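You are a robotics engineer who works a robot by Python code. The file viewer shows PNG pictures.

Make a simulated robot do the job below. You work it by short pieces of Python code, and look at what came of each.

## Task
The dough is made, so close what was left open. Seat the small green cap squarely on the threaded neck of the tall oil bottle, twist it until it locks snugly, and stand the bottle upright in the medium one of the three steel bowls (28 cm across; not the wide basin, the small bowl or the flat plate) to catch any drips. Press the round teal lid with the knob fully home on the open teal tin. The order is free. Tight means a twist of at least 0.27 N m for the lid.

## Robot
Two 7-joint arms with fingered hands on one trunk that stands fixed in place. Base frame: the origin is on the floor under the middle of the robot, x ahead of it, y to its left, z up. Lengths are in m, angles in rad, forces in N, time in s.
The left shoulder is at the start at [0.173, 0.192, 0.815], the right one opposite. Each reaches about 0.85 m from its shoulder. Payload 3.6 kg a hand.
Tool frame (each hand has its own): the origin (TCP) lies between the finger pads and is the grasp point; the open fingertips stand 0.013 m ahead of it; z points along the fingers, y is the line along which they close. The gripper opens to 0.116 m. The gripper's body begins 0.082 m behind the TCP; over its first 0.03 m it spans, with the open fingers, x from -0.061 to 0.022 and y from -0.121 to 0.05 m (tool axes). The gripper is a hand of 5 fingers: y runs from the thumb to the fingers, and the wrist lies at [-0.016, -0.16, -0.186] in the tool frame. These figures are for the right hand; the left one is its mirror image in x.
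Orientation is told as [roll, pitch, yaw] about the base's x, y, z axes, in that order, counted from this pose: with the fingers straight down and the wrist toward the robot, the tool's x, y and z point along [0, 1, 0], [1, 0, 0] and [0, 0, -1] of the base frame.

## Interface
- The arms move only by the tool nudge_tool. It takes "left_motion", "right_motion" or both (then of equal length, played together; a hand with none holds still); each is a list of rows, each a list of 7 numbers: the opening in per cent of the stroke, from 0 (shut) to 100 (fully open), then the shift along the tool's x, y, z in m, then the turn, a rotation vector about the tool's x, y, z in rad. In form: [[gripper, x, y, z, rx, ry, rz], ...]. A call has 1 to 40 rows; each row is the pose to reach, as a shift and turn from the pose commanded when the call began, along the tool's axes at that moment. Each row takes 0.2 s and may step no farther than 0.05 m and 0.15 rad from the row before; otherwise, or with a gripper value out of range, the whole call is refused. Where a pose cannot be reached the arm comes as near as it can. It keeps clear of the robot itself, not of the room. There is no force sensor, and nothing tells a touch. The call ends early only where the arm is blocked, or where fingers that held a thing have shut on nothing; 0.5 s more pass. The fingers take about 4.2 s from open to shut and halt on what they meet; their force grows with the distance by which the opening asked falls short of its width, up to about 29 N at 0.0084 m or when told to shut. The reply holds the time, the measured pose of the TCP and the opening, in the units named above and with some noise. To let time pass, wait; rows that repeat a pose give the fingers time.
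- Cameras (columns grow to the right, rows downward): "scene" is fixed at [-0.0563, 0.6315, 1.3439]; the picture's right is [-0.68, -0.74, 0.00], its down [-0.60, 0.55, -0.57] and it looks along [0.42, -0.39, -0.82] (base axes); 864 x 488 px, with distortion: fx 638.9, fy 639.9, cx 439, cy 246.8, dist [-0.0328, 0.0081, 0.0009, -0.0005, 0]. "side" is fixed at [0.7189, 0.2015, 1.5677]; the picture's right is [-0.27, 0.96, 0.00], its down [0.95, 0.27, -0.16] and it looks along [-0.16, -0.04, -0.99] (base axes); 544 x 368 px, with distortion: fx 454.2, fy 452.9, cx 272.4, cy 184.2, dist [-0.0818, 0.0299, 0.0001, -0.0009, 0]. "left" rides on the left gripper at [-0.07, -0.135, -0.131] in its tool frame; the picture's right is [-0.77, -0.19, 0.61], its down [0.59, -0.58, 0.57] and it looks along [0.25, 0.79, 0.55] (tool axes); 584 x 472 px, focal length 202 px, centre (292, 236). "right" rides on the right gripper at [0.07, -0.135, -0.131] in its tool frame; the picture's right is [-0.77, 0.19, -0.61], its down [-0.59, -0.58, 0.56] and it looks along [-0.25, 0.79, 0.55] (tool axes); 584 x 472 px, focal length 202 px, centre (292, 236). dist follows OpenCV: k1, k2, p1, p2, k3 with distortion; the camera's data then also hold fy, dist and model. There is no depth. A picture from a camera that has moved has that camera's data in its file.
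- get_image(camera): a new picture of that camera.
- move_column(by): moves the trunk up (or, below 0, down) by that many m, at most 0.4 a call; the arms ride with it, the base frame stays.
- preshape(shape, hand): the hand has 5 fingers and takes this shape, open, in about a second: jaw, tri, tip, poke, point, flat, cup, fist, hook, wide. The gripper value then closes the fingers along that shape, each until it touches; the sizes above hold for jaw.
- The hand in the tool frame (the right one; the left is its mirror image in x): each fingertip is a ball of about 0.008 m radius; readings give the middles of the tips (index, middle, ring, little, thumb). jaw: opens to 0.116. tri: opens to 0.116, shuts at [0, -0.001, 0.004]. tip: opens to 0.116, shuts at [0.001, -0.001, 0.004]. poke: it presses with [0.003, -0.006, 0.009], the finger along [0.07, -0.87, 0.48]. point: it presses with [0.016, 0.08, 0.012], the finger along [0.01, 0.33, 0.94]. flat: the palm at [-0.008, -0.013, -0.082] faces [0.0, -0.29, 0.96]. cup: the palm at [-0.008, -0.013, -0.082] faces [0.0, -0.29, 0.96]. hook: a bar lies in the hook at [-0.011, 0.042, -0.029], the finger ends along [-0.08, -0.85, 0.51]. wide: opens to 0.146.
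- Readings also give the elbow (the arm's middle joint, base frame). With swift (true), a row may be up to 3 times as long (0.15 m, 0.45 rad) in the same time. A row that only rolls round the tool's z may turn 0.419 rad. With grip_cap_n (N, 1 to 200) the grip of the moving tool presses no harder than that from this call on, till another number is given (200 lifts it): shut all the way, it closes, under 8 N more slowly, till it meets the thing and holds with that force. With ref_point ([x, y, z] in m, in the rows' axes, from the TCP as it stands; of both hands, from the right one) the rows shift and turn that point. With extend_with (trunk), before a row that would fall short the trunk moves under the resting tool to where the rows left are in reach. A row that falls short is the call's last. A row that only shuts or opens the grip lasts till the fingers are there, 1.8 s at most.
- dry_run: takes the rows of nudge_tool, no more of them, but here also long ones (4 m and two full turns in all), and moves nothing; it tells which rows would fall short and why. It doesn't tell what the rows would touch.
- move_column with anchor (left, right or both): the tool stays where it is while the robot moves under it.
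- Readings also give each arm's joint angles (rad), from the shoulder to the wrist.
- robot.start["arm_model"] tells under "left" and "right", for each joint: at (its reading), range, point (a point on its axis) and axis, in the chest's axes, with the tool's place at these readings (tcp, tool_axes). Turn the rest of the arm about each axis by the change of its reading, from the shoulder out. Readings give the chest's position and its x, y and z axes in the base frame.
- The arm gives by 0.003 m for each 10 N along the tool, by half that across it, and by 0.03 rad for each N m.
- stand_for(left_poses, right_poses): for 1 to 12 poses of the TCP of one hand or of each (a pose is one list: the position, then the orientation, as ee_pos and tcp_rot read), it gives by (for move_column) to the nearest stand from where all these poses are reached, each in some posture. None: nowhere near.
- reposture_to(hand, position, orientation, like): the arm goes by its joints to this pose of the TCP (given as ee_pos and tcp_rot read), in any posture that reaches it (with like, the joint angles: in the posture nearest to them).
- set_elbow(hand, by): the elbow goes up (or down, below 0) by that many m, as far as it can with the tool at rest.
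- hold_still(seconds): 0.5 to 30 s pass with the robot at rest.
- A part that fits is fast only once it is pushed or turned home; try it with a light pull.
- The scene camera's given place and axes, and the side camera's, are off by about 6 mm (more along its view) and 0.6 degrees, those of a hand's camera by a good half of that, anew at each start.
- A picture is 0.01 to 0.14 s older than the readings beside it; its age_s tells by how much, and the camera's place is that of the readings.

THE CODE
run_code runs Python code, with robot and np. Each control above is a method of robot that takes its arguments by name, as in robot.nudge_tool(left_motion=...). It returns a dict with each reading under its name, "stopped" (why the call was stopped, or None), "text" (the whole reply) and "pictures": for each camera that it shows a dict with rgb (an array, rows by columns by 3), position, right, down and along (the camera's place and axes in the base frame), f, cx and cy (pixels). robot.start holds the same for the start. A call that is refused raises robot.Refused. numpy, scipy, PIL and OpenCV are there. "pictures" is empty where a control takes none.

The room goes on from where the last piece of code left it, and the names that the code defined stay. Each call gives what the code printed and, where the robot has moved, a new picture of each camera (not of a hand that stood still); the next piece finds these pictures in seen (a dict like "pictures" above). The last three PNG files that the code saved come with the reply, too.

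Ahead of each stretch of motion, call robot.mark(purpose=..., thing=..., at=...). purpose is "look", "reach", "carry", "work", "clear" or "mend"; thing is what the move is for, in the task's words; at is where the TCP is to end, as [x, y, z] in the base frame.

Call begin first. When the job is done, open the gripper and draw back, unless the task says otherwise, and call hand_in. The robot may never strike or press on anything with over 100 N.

Request:
begin()

```text
The code runs in /workdir/runs/start0.
time: 0.0
left_ee_pos: [0.4295, 0.3166, 0.4055]
left_tcp_rot: [0.0, 0.001, -0.001]
left_finger_gap: 0.1159
left_shape: jaw
left_fingertips: [[-0.0085, 0.0658, 0.0048], [0.0104, 0.0657, 0.005], [0.0279, 0.0659, -0.0002], [0.0436, 0.0661, -0.0196], [0.0, -0.066, 0.0045]]
left_joint angles: [-0.314, 0.616, 0.23, 2.365, 0.374, -0.66, 0.346]
left_elbow: [-0.0129, 0.3763, 0.6394]
right_ee_pos: [0.5167, -0.1067, 0.4321]
right_tcp_rot: [0.003, -0.001, -0.001]
right_finger_gap: 0.1159
right_shape: jaw
right_fingertips: [[0.0095, 0.0662, 0.0046], [-0.0108, 0.0657, 0.0056], [-0.0279, 0.0656, -0.0002], [-0.0434, 0.0662, -0.0197], [0.0008, -0.067, 0.0038]]
right_joint angles: [0.22, 0.079, -0.264, 2.417, -0.293, -1.255, 0.284]
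right_elbow: [0.1011, -0.2046, 0.5058]
trunk travel left (down, up): [-0.014, 0.749]
chest position: [0.1619, -0.0004, 0.8225]
chest axes: [[0.8431, 0.0005, -0.5377], [-0.0002, 1.0, 0.0006], [0.5377, -0.0003, 0.8431]]
at 0 s; pictures: scene, right, left, side
```

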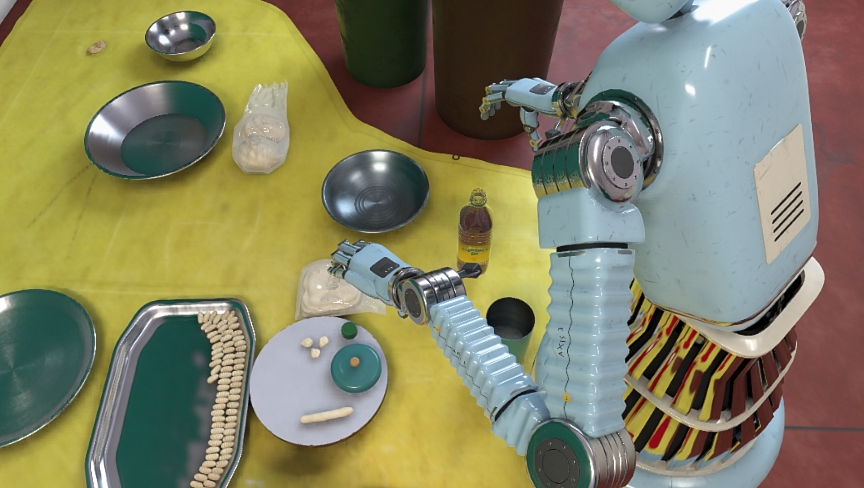

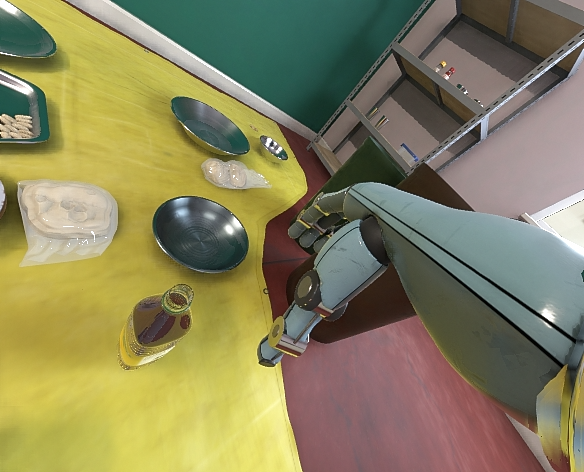

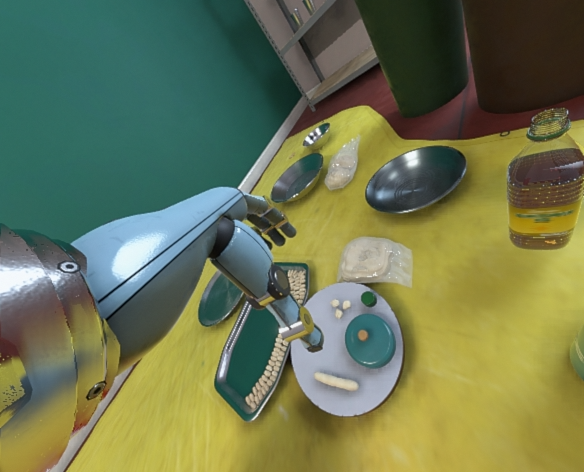

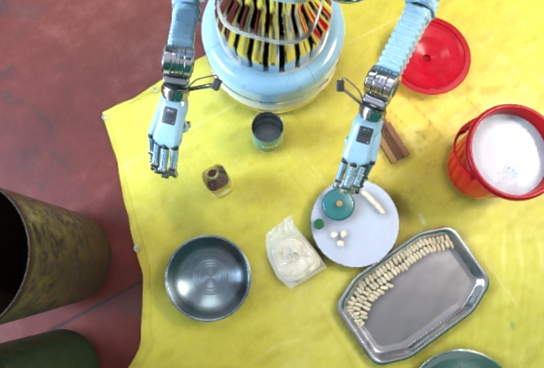

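```python
import numpy as np, cv2, json
from PIL import Image
S=robot.start
print(S.keys())
for k,v in S.items():
    if k not in('pictures','text'): print(k,v)
for c,p in S['pictures'].items():
    print(c,{k:(v if k!='rgb' else v.shape) for k,v in p.items()})
def crop(p,box,s,name):
    im=Image.fromarray(p['rgb']).crop(box)
    im=im.resize((int(im.width*s),int(im.height*s)),Image.BICUBIC); im.save(name)
crop(S['pictures']['scene'],(230,130,560,460),3,'a.png')
crop(S['pictures']['side'],(150,90,410,330),4,'b.png')
crop(S['pictures']['left'],(280,90,584,430),3,'c.png')
```

```text
dict_keys(['stopped', 'text', 'time', 'left_ee_pos', 'left_tcp_rot', 'left_finger_gap', 'left_shape', 'left_fingertips', 'left_joint angles', 'left_elbow', 'right_ee_pos', 'right_tcp_rot', 'right_finger_gap', 'right_shape', 'right_fingertips', 'right_joint angles', 'right_elbow', 'trunk travel left (down, up)', 'chest position', 'chest axes', 'pictures', 'arm_model'])
stopped None
time 0.0
left_ee_pos [0.4295, 0.3166, 0.4055]
left_tcp_rot [0.0, 0.001, -0.001]
left_finger_gap 0.1159
left_shape jaw
left_fingertips [[-0.0085, 0.0658, 0.0048], [0.0104, 0.0657, 0.005], [0.0279, 0.0659, -0.0002], [0.0436, 0.0661, -0.0196], [0.0, -0.066, 0.0045]]
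left_joint angles [-0.314, 0.616, 0.23, 2.365, 0.374, -0.66, 0.346]
left_elbow [-0.0129, 0.3763, 0.6394]
right_ee_pos [0.5167, -0.1067, 0.4321]
right_tcp_rot [0.003, -0.001, -0.001]
right_finger_gap 0.1159
right_shape jaw
right_fingertips [[0.0095, 0.0662, 0.0046], [-0.0108, 0.0657, 0.0056], [-0.0279, 0.0656, -0.0002], [-0.0434, 0.0662, -0.0197], [0.0008, -0.067, 0.0038]]
right_joint angles [0.22, 0.079, -0.264, 2.417, -0.293, -1.255, 0.284]
right_elbow [0.1011, -0.2046, 0.5058]
trunk travel left (down, up) [-0.014, 0.749]
chest position [0.1619, -0.0004, 0.8225]
chest axes [[0.8431, 0.0005, -0.5377], [-0.0002, 1.0, 0.0006], [0.5377, -0.0003, 0.8431]]
arm_model {'left': {'at': [-0.31398, 0.6168, 0.23073, 2.36475, 0.37437, -0.66043, 0.34558], 'range': [[-1.15192, 2.96706], [-0.40143, 2.56563], [-2.56563, 2.56563], [0.03491, 2.51327], [-2.86234, 2.86234], [-2.00713, 2.00713], [-3.00197, 3.00197]], 'point': [[0.0211, 0.125, -0.0016], [0.0149, 0.1928, -0.0006], [-0.0125, 0.2456, -0.0729], [-0.049, 0.3769, -0.246], [0.0453, 0.3749, -0.2246], [0.2164, 0.334, -0.1386], [0.2706, 0.3339, -0.1476]], 'axis': [[-0.0003, -0.9555, -0.2951], [0.9511, 0.0908, -0.2951], [0.2933, -0.5645, 0.7716], [0.1235, -0.778, -0.6161], [-0.8737, 0.2091, -0.4392], [-0.0571, -0.9407, -0.3343], [-0.9864, 0.0013, 0.1647]], 'slides': [False, False, False, False, False, False, False], 'tcp': [0.4515, 0.3175, -0.2096], 'tool_axes': [[0.0014, 1.0, 0.0002], [0.8432, -0.0013, 0.5376], [0.5376, -0.0006, -0.8432]]}, 'right': {'at': [0.22044, 0.07837, -0.26354, 2.41711, -0.29287, -1.25542, 0.28536], 'range': [[-1.15192, 2.96706], [-0.40143, 2.56563], [-2.56563, 2.56563], [0.03491, 2.51327], [-2.86234, 2.86234], [-2.00713, 2.00713], [-3.00197, 3.00197]], 'point': [[0.021, -0.1241, -0.0014], [0.0254, -0.192, -0.0009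], [0.0454, -0.1987, -0.0921], [0.119, -0.2051, -0.2997], [0.1855, -0.1748, -0.2364], [0.2749, -0.1226, -0.0702], [0.3292, -0.1226, -0.0793]], 'axis': [[-0.0003, -0.9552, 0.296], [-0.9759, -0.0644, -0.2087], [0.2131, -0.0719, -0.9744], [0.3004, -0.9442, 0.1354], [0.4566, 0.267, 0.8487], [0.0457, -0.9597, 0.2773], [0.9863, -0.0007, -0.165]], 'slides': [False, False, False, False, False, False, False], 'tcp': [0.5101, -0.1065, -0.1413], 'tool_axes': [[0.0007, 1.0, 0.0003], [0.8434, -0.0008, 0.5373], [0.5373, -0.0001, -0.8434]]}}
scene {'position': array([-0.0563,  0.6315,  1.3439]), 'right': array([-0.6757, -0.7372,  0.    ]), 'down': array([-0.6044,  0.554 , -0.5725]), 'along': array([ 0.422 , -0.3868, -0.8199]), 'f': 638.9, 'cx': 439.0, 'cy': 246.8, 'fy': 639.9, 'dist': array([-0.0328,  0.0081,  0.0009, -0.0005,  0.    ]), 'model': 'radial', 'age_s': 0.054, 'rgb': (488, 864, 3)}
right {'position': array([ 0.3806, -0.0374,  0.5636]), 'right': array([ 0.1874, -0.7692,  0.611 ]), 'down': array([-0.5773, -0.5894, -0.565 ]), 'along': array([ 0.7947, -0.2469, -0.5545]), 'f': 201.8, 'cx': 292.0, 'cy': 236.0, 'age_s': 0.031, 'rgb': (472, 584, 3)}
left {'position': array([0.294 , 0.2473, 0.5348]), 'right': array([-0.1863, -0.769 , -0.6115]), 'down': array([-0.5765,  0.5896, -0.5658]), 'along': array([ 0.7956,  0.2471, -0.5531]), 'f': 201.8, 'cx': 292.0, 'cy': 236.0, 'age_s': 0.031, 'rgb': (472, 584, 3)}
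side {'position': array([0.7189, 0.2015, 1.5677]), 'right': array([-0.2723,  0.9622,  0.    ]), 'down': array([ 0.9495,  0.2687, -0.162 ]), 'along': array([-0.1559, -0.0441, -0.9868]), 'f': 454.2, 'cx': 272.4, 'cy': 184.2, 'fy': 452.9, 'dist': array([-0.0818,  0.0299,  0.0001, -0.0009,  0.    ]), 'model': 'radial', 'age_s': 0.021, 'rgb': (368, 544, 3)}
at 0 s; pictures: a.png, b.png, c.png
```

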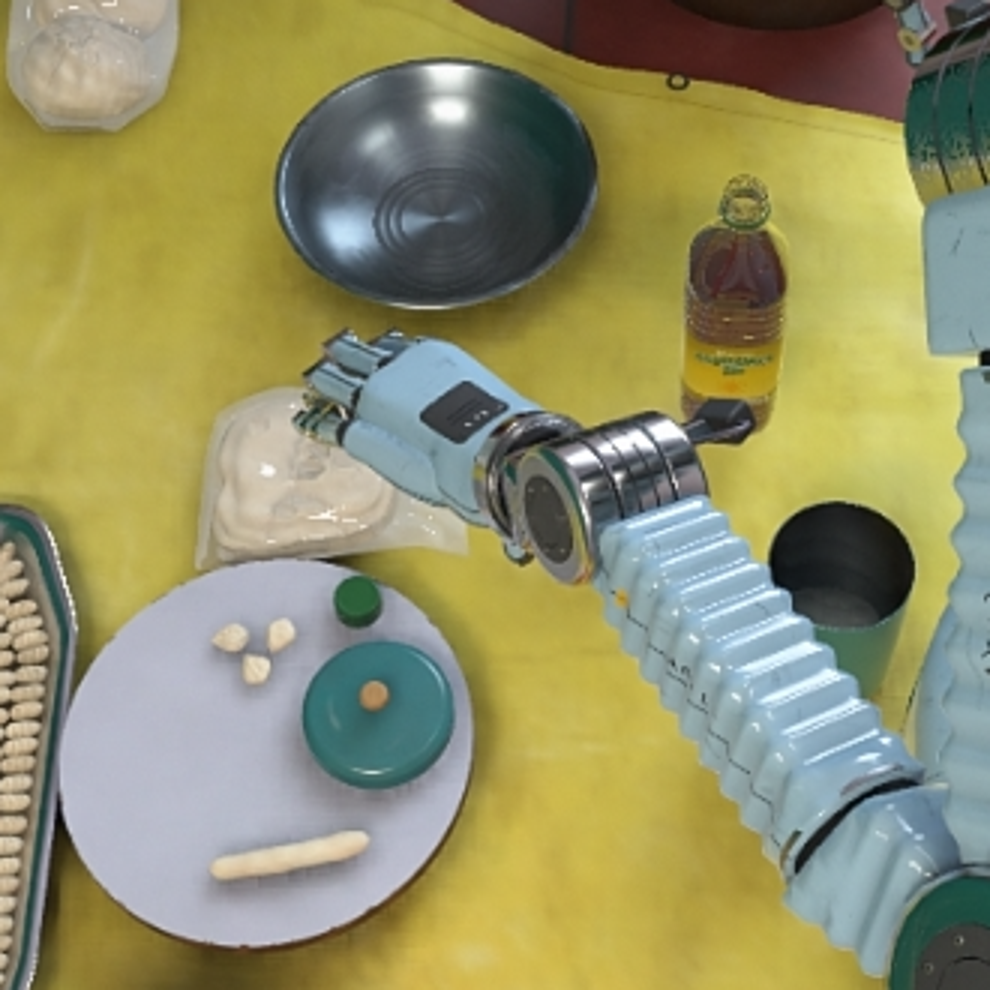

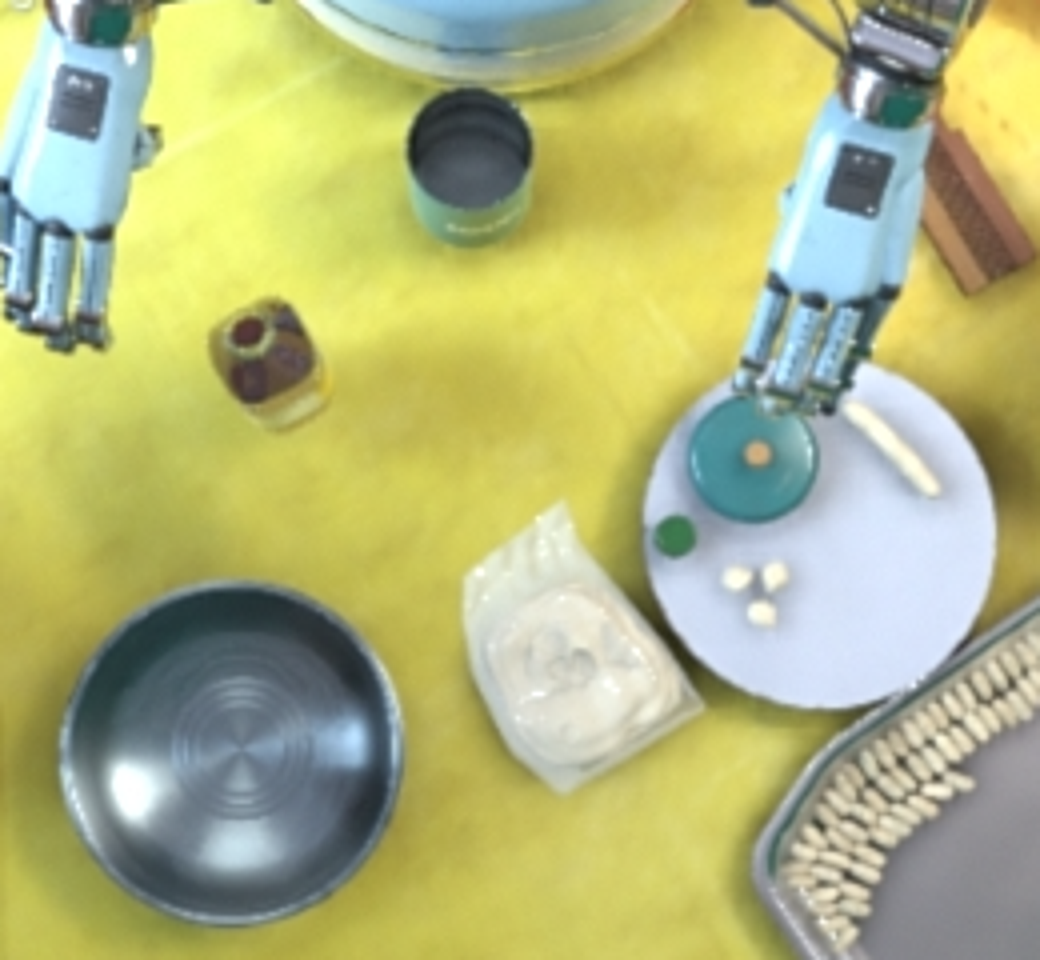

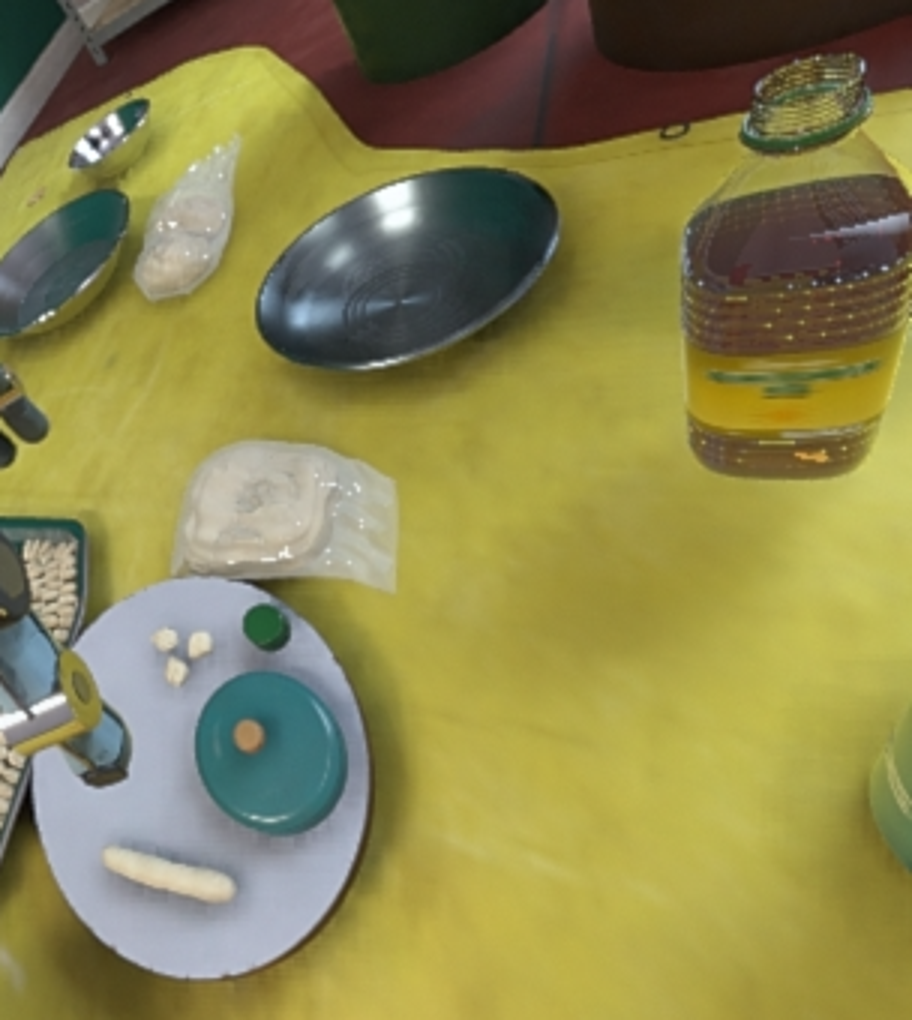

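```python
from scipy.spatial.transform import Rotation as Rot
from scipy.optimize import least_squares
def K(p): return np.array([[p['f'],0,p['cx']],[0,p.get('fy',p['f']),p['cy']],[0,0,1.]])
def D(p): return np.array(p.get('dist',np.zeros(5)),float)
def RC(p): return np.array([p['right'],p['down'],p['along']],float)
def ray(p,uv):
    n=cv2.undistortPoints(np.array([[uv]],float),K(p),D(p))[0,0]
    d=RC(p).T@np.array([n[0],n[1],1.]); return np.array(p['position'],float),d/np.linalg.norm(d)
def proj(p,X):
    X=np.atleast_2d(np.array(X,float)); c=(X-np.array(p['position']))@RC(p).T
    uv,_=cv2.projectPoints(c,np.zeros(3),np.zeros(3),K(p),D(p)); return uv[:,0,:]
def tri(obs):
    A=np.zeros((3,3));b=np.zeros(3)
    for p,uv in obs:
        o,d=ray(p,uv);M=np.eye(3)-np.outer(d,d);A+=M;b+=M@o
    X=np.linalg.solve(A,b)
    return X,[np.round(proj(p,X)[0]-uv,1).tolist() for p,uv in obs]
def onz(p,uv,z):
    o,d=ray(p,uv);return o+d*(z-o[2])/d[2]
P=S['pictures']
np.set_printoptions(precision=4,suppress=True)
def A_(x,y): return (230+x/3-0.5,130+y/3-0.5)
def B_(x,y): return (150+x/4-0.5,90+y/4-0.5)
def C_(x,y): return (280+x/3-0.5,90+y/3-0.5)
print('knob',tri([(P['scene'],A_(374,693)),(P['side'],B_(757,454)),(P['left'],C_(247,735))]))
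print('cap',tri([(P['scene'],A_(357,597)),(P['side'],B_(675,536)),(P['left'],C_(264,624))]))
print('neck',tri([(P['scene'],A_(745,192)),(P['side'],B_(247,331)),(P['left'],C_(811,80)),(P['right'],(179,296))]))
print('bowl c',tri([(P['scene'],A_(437,218)),(P['side'],B_(243,748)),(P['left'],C_(402,302))]))
print('tin rim',tri([(P['scene'],A_(842,565)),(P['side'],B_(470,148))]))
print('eyelet',tri([(P['scene'],A_(678,81)),(P['left'],C_(676,130)),(P['right'],(266,291))]))
print('dough',tri([(P['scene'],A_(257,668)),(P['side'],B_(776,575)),(P['left'],C_(177,671))]))
crop(P['right'],(90,170,330,400),4,'a.png')
crop(P['scene'],(440,170,560,370),5,'b.png')
```

```text
knob (array([0.4897, 0.366 , 0.0862]), [[3.8, 0.1], [0.7, 1.4], [-1.5, -0.2]])
cap (array([0.5711, 0.3204, 0.0586]), [[4.2, 0.2], [0.7, 1.5], [-1.8, -0.1]])
neck (array([ 0.5302, -0.0341,  0.274 ]), [[4.8, 2.1], [0.7, 0.7], [-2.8, 1.1], [3.3, -5.4]])
bowl c (array([0.8402, 0.0208, 0.0107]), [[5.6, 0.8], [0.8, 1.9], [-2.9, -0.0]])
tin rim (array([0.3197, 0.0744, 0.1475]), [[2.6, -0.7], [1.2, 1.3]])
eyelet (array([ 0.8326, -0.2625, -0.0098]), [[3.9, 0.4], [-4.0, 1.9], [0.5, -1.1]])
dough (array([0.5794, 0.4096, 0.0497]), [[4.0, 0.2], [0.3, 1.6], [-1.8, 0.3]])
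at 0 s; pictures: a.png, b.png
```

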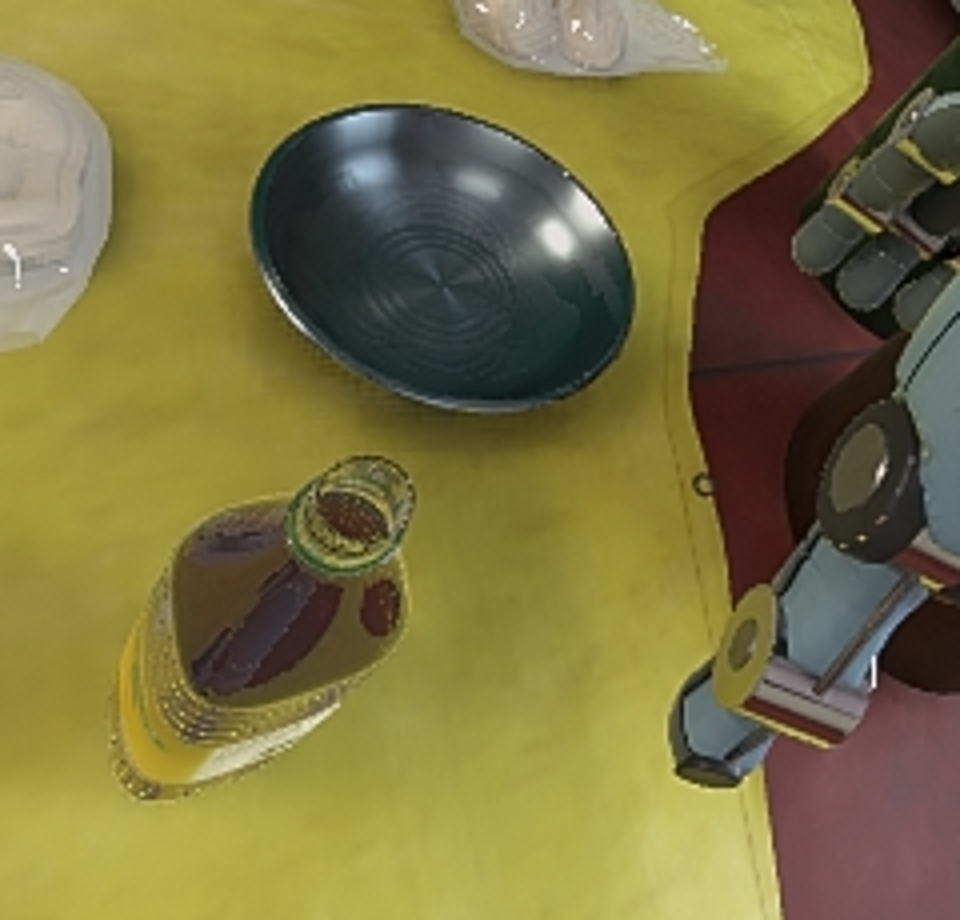

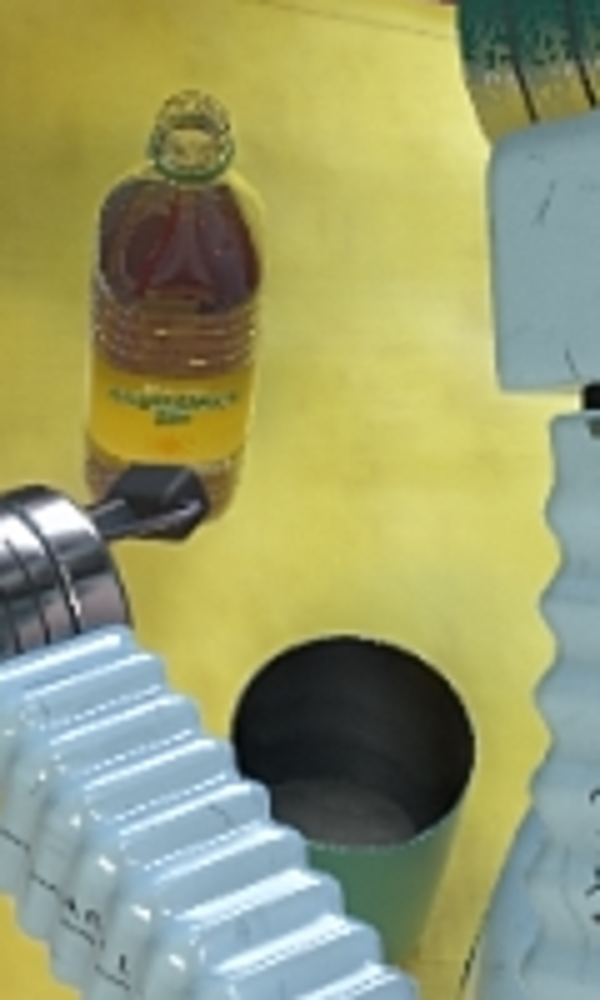

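```python
R0=np.array([[0,1,0],[1,0,0],[0,0,-1.]]).T  # columns tool axes
def Rof(rpy): return Rot.from_euler('xyz',rpy).as_matrix()@R0
def rpyof(R): return Rot.from_matrix(R@R0.T).as_euler('xyz')
def sf(**k):
    try:
        r=robot.stand_for(**k); return r['text']
    except Exception as e: return 'ERR '+str(e)
print(sf(left_poses=[[0.571,0.32,0.05,0,0,0.3]]))
print(sf(left_poses=[[0.49,0.366,0.075,0,0,0.3]]))
print(sf(left_poses=[[0.32,0.074,0.18,0,0,-0.8]]))
print(sf(left_poses=[[0.84,0.02,0.285,0,0,-0.25]]))
print(sf(right_poses=[[0.84,0.02,0.285,0,0,0.3]]))
def row_to(cur_p,cur_R,p,R,g):
    return [g]+list(cur_R.T@(np.array(p)-cur_p))+list(Rot.from_matrix(cur_R.T@R).as_rotvec())
r=robot.dry_run(left_motion=[row_to(np.array(S['left_ee_pos']),Rof(S['left_tcp_rot']),[0.571,0.32,0.05],Rof([0,0,0.3]),60)])
print(r)
```

```text
by: None
by: None
by: 0.0
by: None
by: None
{'stopped': None, 'text': 'left hand would fall short: row 1 (row 1: the arm is stretched; short by 0.019 m and 0.017 rad; no clear posture reaches the last pose from here; with extend_with the robot looks for a place from which the rows are in reach)\nleft fingertips at the last pose, as now bent (base frame): [[0.637, 0.331, 0.044], [0.631, 0.35, 0.044], [0.626, 0.367, 0.049], [0.621, 0.382, 0.069], [0.507, 0.301, 0.045]]', 'left hand would fall short': 'row 1 (row 1: the arm is stretched; short by 0.019 m and 0.017 rad; no clear posture reaches the last pose from here; with extend_with the robot looks for a place from which the rows are in reach)', 'left fingertips at the last pose, as now bent (base frame)': [[0.637, 0.331, 0.044], [0.631, 0.35, 0.044], [0.626, 0.367, 0.049], [0.621, 0.382, 0.069], [0.507, 0.301, 0.045]], 'pictures': {}}
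at 0 s; pictures: scene, side
```

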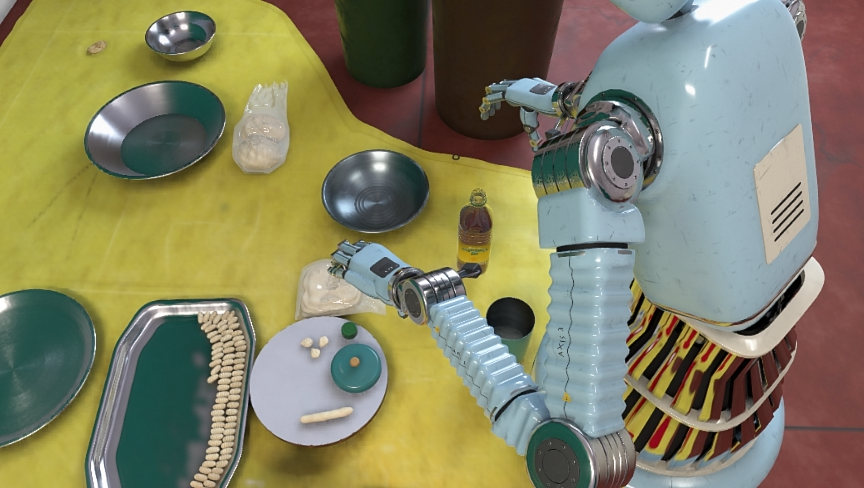

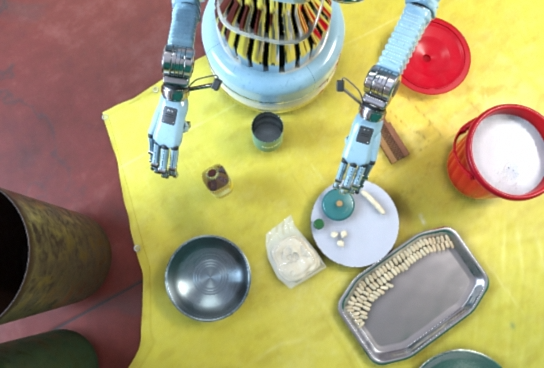

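```python
cur={'left':(np.array(S['left_ee_pos']),Rof(S['left_tcp_rot'])),'right':(np.array(S['right_ee_pos']),Rof(S['right_tcp_rot']))}
def dr(h,poses,g=60):
    rows=[row_to(*cur[h],p,R,g) for p,R in poses]
    try:
        r=robot.dry_run(**{h+'_motion':rows}); return r['text'].split('\n')[0]
    except Exception as e: return 'ERR '+str(e)
for z in (0.055,0.065,0.075,0.085):
  for pit in (0,0.2):
    print(z,pit,dr('left',[([0.571,0.32,z],Rof([0,pit,0.38]))]),sf(left_poses=[[0.571,0.32,z,0,pit,0.38]]))
for z in (0.07,0.08,0.09):
  for pit in (0,0.2):
    print('knob',z,pit,dr('left',[([0.49,0.366,z],Rof([0,pit,0.55]))]),sf(left_poses=[[0.49,0.366,z,0,pit,0.55]]))
for x in (0.80,0.82,0.84):
    print('bowl',x,dr('left',[([x,0.02,0.285],Rof([0,-0.1,-0.15]))]),sf(left_poses=[[x,0.02,0.285,0,-0.1,-0.15]]))
```

```text
0.055 0 left hand would fall short: row 1 (row 1: the arm is stretched; short by 0.014 m and 0.017 rad; no clear posture reaches the last pose from here; with extend_with the robot looks for a place from which the rows are in reach) by: None
0.055 0.2 left hand would fall short: row 1 (row 1: the arm is stretched; short by 0.006 m and 0.0 rad; no clear posture reaches the last pose from here; with extend_with the robot looks for a place from which the rows are in reach) by: None
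0.065 0 left hand would fall short: row 1 (row 1: the arm is stretched; short by 0.004 m and 0.0 rad; no clear posture reaches the last pose from here; with extend_with the robot looks for a place from which the rows are in reach) by: None
0.065 0.2 every row is in reach by: None
0.075 0 every row is in reach by: None
0.075 0.2 every row is in reach by: None
0.085 0 every row is in reach by: None
0.085 0.2 every row is in reach by: None
knob 0.07 0 every row is in reach by: None
knob 0.07 0.2 every row is in reach by: None
knob 0.08 0 every row is in reach by: None
knob 0.08 0.2 every row is in reach by: None
knob 0.09 0 every row is in reach by: None
knob 0.09 0.2 every row is in reach by: 0.0
bowl 0.8 every row is in reach by: None
bowl 0.82 every row is in reach by: None
bowl 0.84 every row is in reach by: None
at 0 s; pictures: scene, side
```

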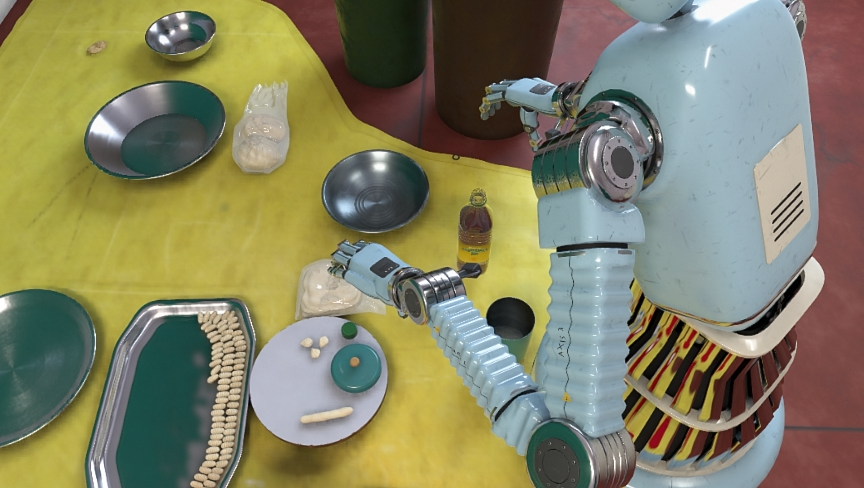

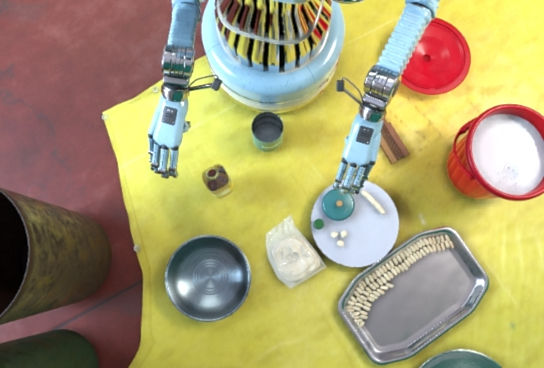

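```python
AM=S['arm_model']
def rotm(a,t):
    a=np.array(a,float);a=a/np.linalg.norm(a);Kx=np.array([[0,-a[2],a[1]],[a[2],0,-a[0]],[-a[1],a[0],0]])
    return np.eye(3)+np.sin(t)*Kx+(1-np.cos(t))*Kx@Kx
def fk(h,q,chest,full=False):
    m=AM[h];R=np.eye(3);t=np.zeros(3);pts=[]
    for i in range(7):
        p=np.array(m['point'][i]);pts.append(R@p+t)
        Ri=rotm(m['axis'][i],q[i]-m['at'][i]);ti=p-Ri@p
        t=R@ti+t;R=R@Ri
    cp,cR=chest
    P_=cp+cR@(R@np.array(m['tcp'])+t);Rt=cR@R@np.array(m['tool_axes']).T
    if full: return P_,Rt,np.array([cp+cR@p for p in pts])
    return P_,Rt
def chest_of(r): return np.array(r['chest position']),np.array(r['chest axes']).T
ch0=chest_of(S)
print(fk('left',S['left_joint angles'],ch0,True))
def ik(h,p,R,q0,chest,w=1e-3):
    rg=np.array(AM[h]['range']);q0=np.clip(q0,rg[:,0]+1e-3,rg[:,1]-1e-3)
    def f(q):
        a,b=fk(h,q,chest);return np.r_[a-p,0.5*Rot.from_matrix(b@R.T).as_rotvec(),w*(q-q0)]
    s=least_squares(f,q0,bounds=(rg[:,0],rg[:,1]));return s.x,np.linalg.norm(s.fun[:3]),np.linalg.norm(s.fun[3:6])*2
for p,rpy in [([0.571,0.32,0.055],[0,0,.38]),([0.571,0.32,0.055],[0,0.2,.38]),([0.571,0.32,0.075],[0,0,.38]),([0.84,0.02,0.285],[0,-.1,-.15])]:
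    print(p,rpy,ik('left',np.array(p),Rof(rpy),np.array(S['left_joint angles']),ch0))
```

```text
(array([0.4297, 0.317 , 0.4032]), array([[ 0.0008,  1.    ,  0.0002],
       [ 1.    , -0.0008, -0.0012],
       [-0.0011,  0.0002, -1.    ]]), array([[ 0.1788,  0.1246,  0.8099],
       [ 0.1741,  0.1924,  0.8141],
       [ 0.1121,  0.2452,  0.7679],
       [-0.0119,  0.3763,  0.6416],
       [ 0.0791,  0.3743,  0.6089],
       [ 0.2696,  0.3335,  0.5894],
       [ 0.3105,  0.3334,  0.5527]]))
[0.571, 0.32, 0.055] [0, 0, 0.38] (array([ 0.8993,  0.3504, -1.2613,  0.1975, -1.0817, -0.4776,  2.914 ]), np.float64(0.010529662861933678), np.float64(0.003240858105893747))
[0.571, 0.32, 0.055] [0, 0.2, 0.38] (array([ 0.912 ,  0.2541,  0.5555,  0.1971,  0.1687,  0.0614, -0.132 ]), np.float64(0.0022520853660907038), np.float64(0.00014011619109915148))
[0.571, 0.32, 0.075] [0, 0, 0.38] (array([ 0.7508,  0.4181, -0.6615,  0.5085, -1.2667, -0.4271,  2.4747]), np.float64(0.00014121378582388253), np.float64(8.340285875072335e-05))
[0.84, 0.02, 0.285] [0, -0.1, -0.15] (array([ 1.3351,  0.0528,  0.0652,  0.4349, -0.3931, -0.2432,  0.4816]), np.float64(9.551937069717706e-05), np.float64(2.1242048921322476e-05))
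at 0 s; pictures: none, as the robot has not moved
```

```python
r=robot.get_image(camera='left');print(r.keys());print(r['text'])
def snap(c,n=6):
    ps=[robot.get_image(camera=c)['pictures'][c] for i in range(n)]
    p=dict(ps[0]);p['rgbf']=np.mean([q['rgb'].astype(float) for q in ps],0);p['rgb']=np.clip(p['rgbf']+.5,0,255).astype(np.uint8)
    for k in('position','right','down','along'): p[k]=np.mean([q[k] for q in ps],0)
    p['sd']=np.std([q['position'] for q in ps],0);p['cam']=c
    return p
V={}
for c in('scene','side','left','right'):
    V[c+'0']=snap(c);print(c,V[c+'0']['position'],V[c+'0']['sd'])
print(robot.get_image(camera='left')['text'])
crop(V['scene0'],(240,300,400,455),6,'a.png')
crop(V['side0'],(300,170,410,275),9,'b.png')
crop(V['left0'],(280,275,415,425),7,'c.png')
```

```text
dict_keys(['stopped', 'text', 'taken', 'pictures'])
taken
scene [-0.0563  0.6315  1.3439] [0. 0. 0.]
side [0.7189 0.2015 1.5677] [0. 0. 0.]
left [0.294  0.2473 0.5348] [0. 0. 0.]
right [ 0.3806 -0.0374  0.5636] [0. 0. 0.]
taken
at 0 s; pictures: a.png, b.png, c.png
```

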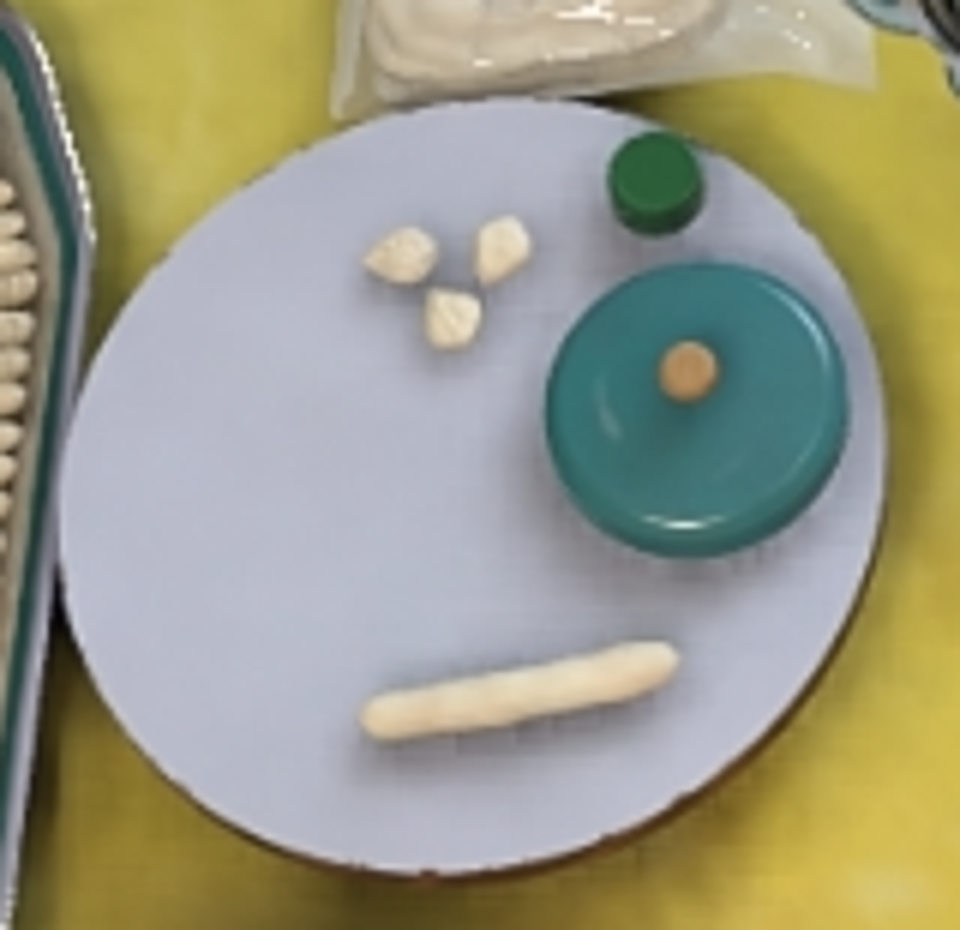

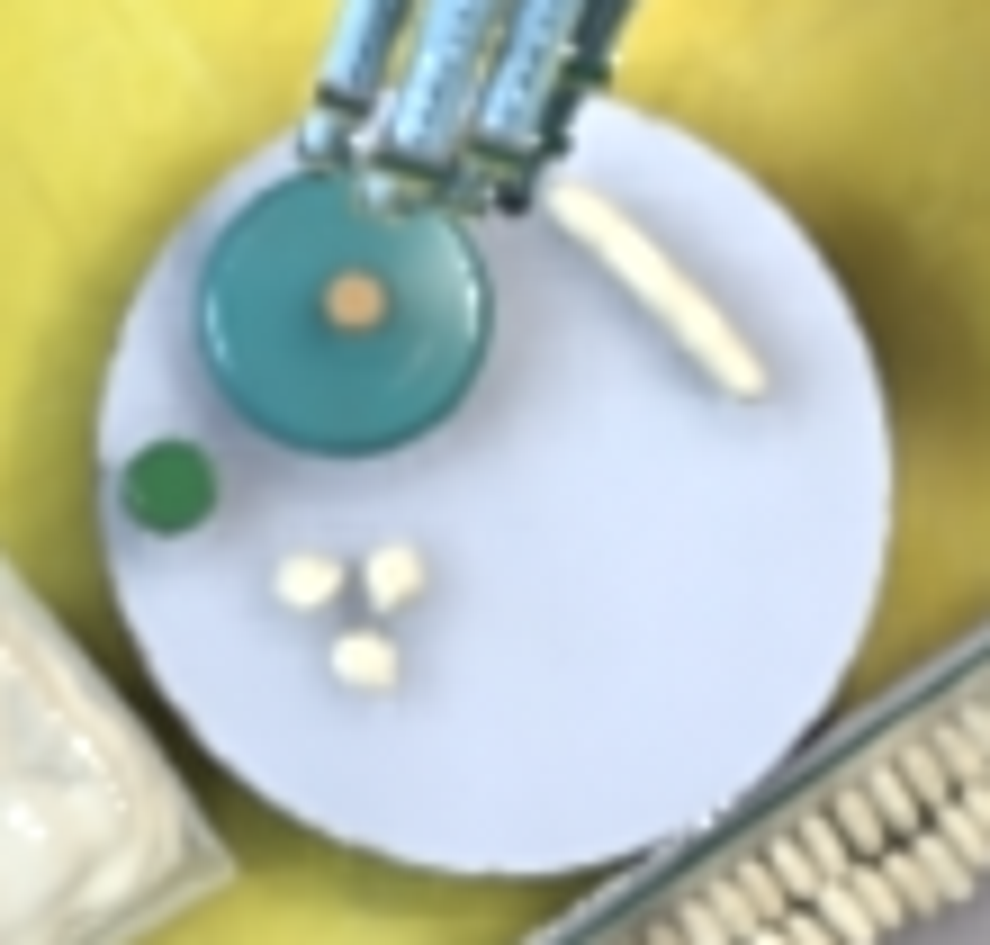

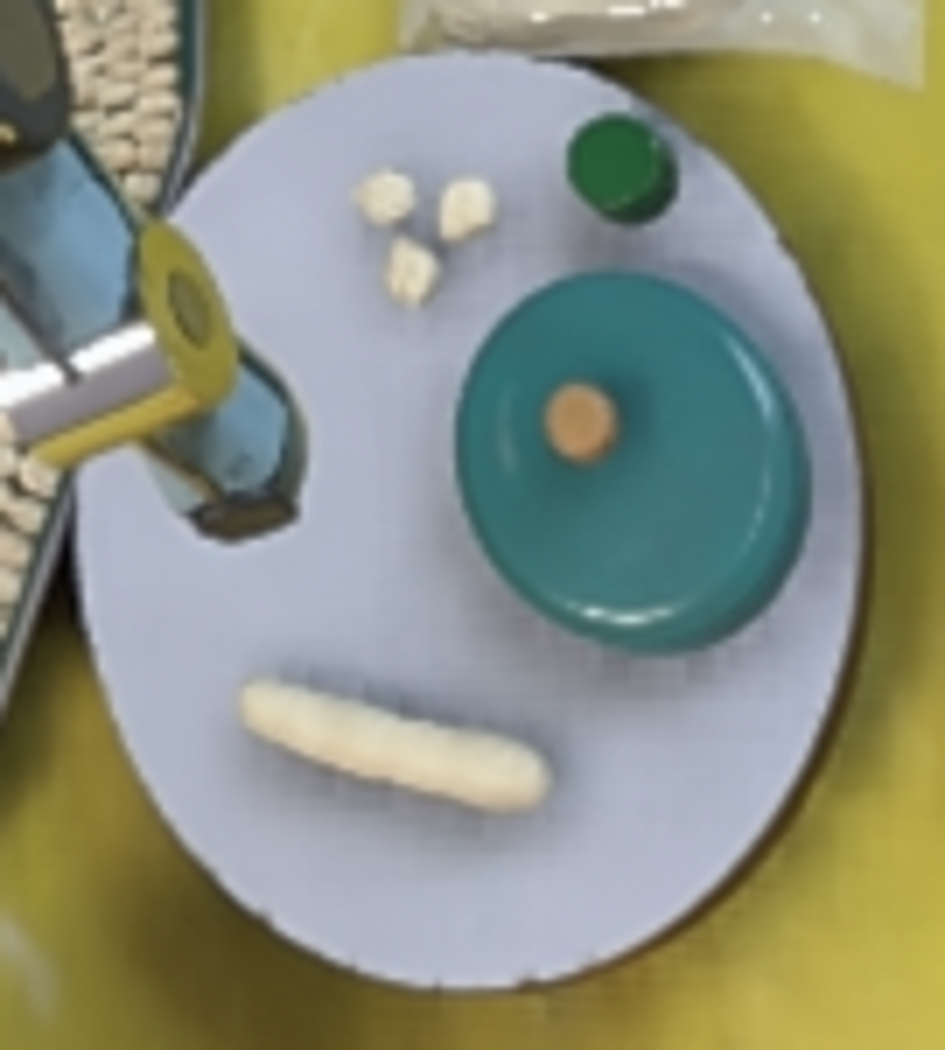

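```python
from scipy.ndimage import map_coordinates, gaussian_filter1d
from PIL import ImageDraw
def circ(c,r,n=72,a0=0,a1=2*np.pi):
    t=np.linspace(a0,a1,n,endpoint=False);return np.c_[c[0]+r*np.cos(t),c[1]+r*np.sin(t),np.full(n,c[2])]
def edges_uv(p,uv,nr,w=4,thr=6,wt=None):
    s=np.arange(-w-1,w+1.01,0.25);out=[]
    H,W=p['rgb'].shape[:2];img=p.get('rgbf',p['rgb'].astype(float))
    for u,n in zip(uv,nr):
        q=u+s[:,None]*n
        if q.min()<1 or q[:,0].max()>W-2 or q[:,1].max()>H-2: continue
        pr=np.stack([map_coordinates(img[...,k],[q[:,1],q[:,0]],order=1) for k in range(3)],1)
        g=gaussian_filter1d(pr,2,axis=0,order=1)*4
        g=np.linalg.norm(g,axis=1) if wt is None else g@np.array(wt)
        g[:4]=0;g[-4:]=0;i=g.argmax()
        if g[i]<thr or i<=4 or i>=len(s)-5: continue
        d=(g[i-1]-g[i+1])/(2*(g[i-1]-2*g[i]+g[i+1]))
        out.append(u+(s[i]+d*.25)*n)
    return np.array(out)
def edges(p,c,r,w=4,n=72,thr=6,wt=None,a0=0,a1=2*np.pi):
    uv=proj(p,circ(c,r,n,a0,a1));uv2=proj(p,circ(c,r,n,a0+.01,a1+.01));t=uv2-uv;t/=np.linalg.norm(t,axis=1)[:,None]
    nr=np.c_[t[:,1],-t[:,0]];cc=proj(p,c)[0];nr*=np.sign(((uv-cc)*nr).sum(1))[:,None]
    return edges_uv(p,uv,nr,w,thr,wt)
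def rays(p,uv):
    n=cv2.undistortPoints(np.array(uv,float).reshape(-1,1,2),K(p),D(p))[:,0]
    return np.c_[n,np.ones(len(n))]@RC(p)
def cres(p,uv,c,r):
    d=rays(p,uv);o=np.array(p['position']);X=o+d*((c[2]-o[2])/d[:,2])[:,None]
    v=X[:,:2]-c[:2];a=np.arctan2(v[:,1],v[:,0])
    Y=np.c_[c[0]+r*np.cos(a),c[1]+r*np.sin(a),np.full(len(a),c[2])];Y2=np.c_[c[0]+r*np.cos(a+1e-3),c[1]+r*np.sin(a+1e-3),np.full(len(a),c[2])]
    u=proj(p,Y);t=proj(p,Y2)-u;t/=np.linalg.norm(t,axis=1)[:,None];e=uv-u
    return e[:,0]*t[:,1]-e[:,1]*t[:,0]
def fit1(p,c,r,ws=(7,3,2),**k):
    c=np.array(c,float)
    for w in ws:
        e=edges(p,c,r,w,**k)
        s=least_squares(lambda x:cres(p,e,np.array([x[0],x[1],c[2]]),x[2]),[c[0],c[1],r],loss='cauchy',f_scale=.4,x_scale=.01)
        c[:2]=s.x[:2];r=s.x[2]
    ok=np.abs(s.fun)<.6
    return c,r,e[ok]
def show(p,box,s,name,curves=(),pts=()):
    im=Image.fromarray(p['rgb']).crop(box);im=im.resize((int(im.width*s),int(im.height*s)),Image.BICUBIC);d=ImageDraw.Draw(im)
    T=lambda u:((u[0]+.5-box[0])*s,(u[1]+.5-box[1])*s)
    for cv in curves:
        u=[T(x) for x in proj(p,cv)];d.line(u+u[:1],fill=(255,0,0),width=1)
    for u in pts:
        x,y=T(u);d.ellipse((x-2,y-2,x+2,y+2),fill=(255,0,255))
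    im.save(name)
CO={} # circle obs
init={'board':([0.535,0.43,0.04],0.148),'bowl':([0.84,0.02,0.07],0.14),'tin':([0.32,0.074,0.147],0.05)}
for nm,vs in(('board',('scene0','side0','left0')),('bowl',('scene0','side0','left0','right0')),('tin',('scene0','side0'))):
    for v in vs:
        c,r,e=fit1(V[v],*init[nm],ws=(9,5,3,2));CO[nm,v]=e;print(nm,v,c,round(r,4),len(e))
for v,n,b,s in(('scene0','a.png',(230,130,560,460),3),('side0','b.png',(150,90,410,330),4),('left0','c.png',(280,90,584,430),3)):
    show(V[v],b,s,n,pts=np.vstack([e for k,e in CO.items() if k[1]==v]))
```

```text
board scene0 [0.5382 0.4437 0.04  ] 0.1501 71
board side0 [0.5264 0.4353 0.04  ] 0.1498 64
board left0 [0.5313 0.4347 0.04  ] 0.1495 64
bowl scene0 [0.8484 0.0286 0.07  ] 0.1399 33
bowl side0 [0.8349 0.0149 0.07  ] 0.1319 61
bowl left0 [0.831  0.0182 0.07  ] 0.1375 42
bowl right0 [0.8334 0.0198 0.07  ] 0.1414 50
tin scene0 [0.323 0.079 0.147] 0.0511 65
tin side0 [0.3167 0.0692 0.147 ] 0.0509 71
at 0 s; pictures: a.png, b.png, c.png
```

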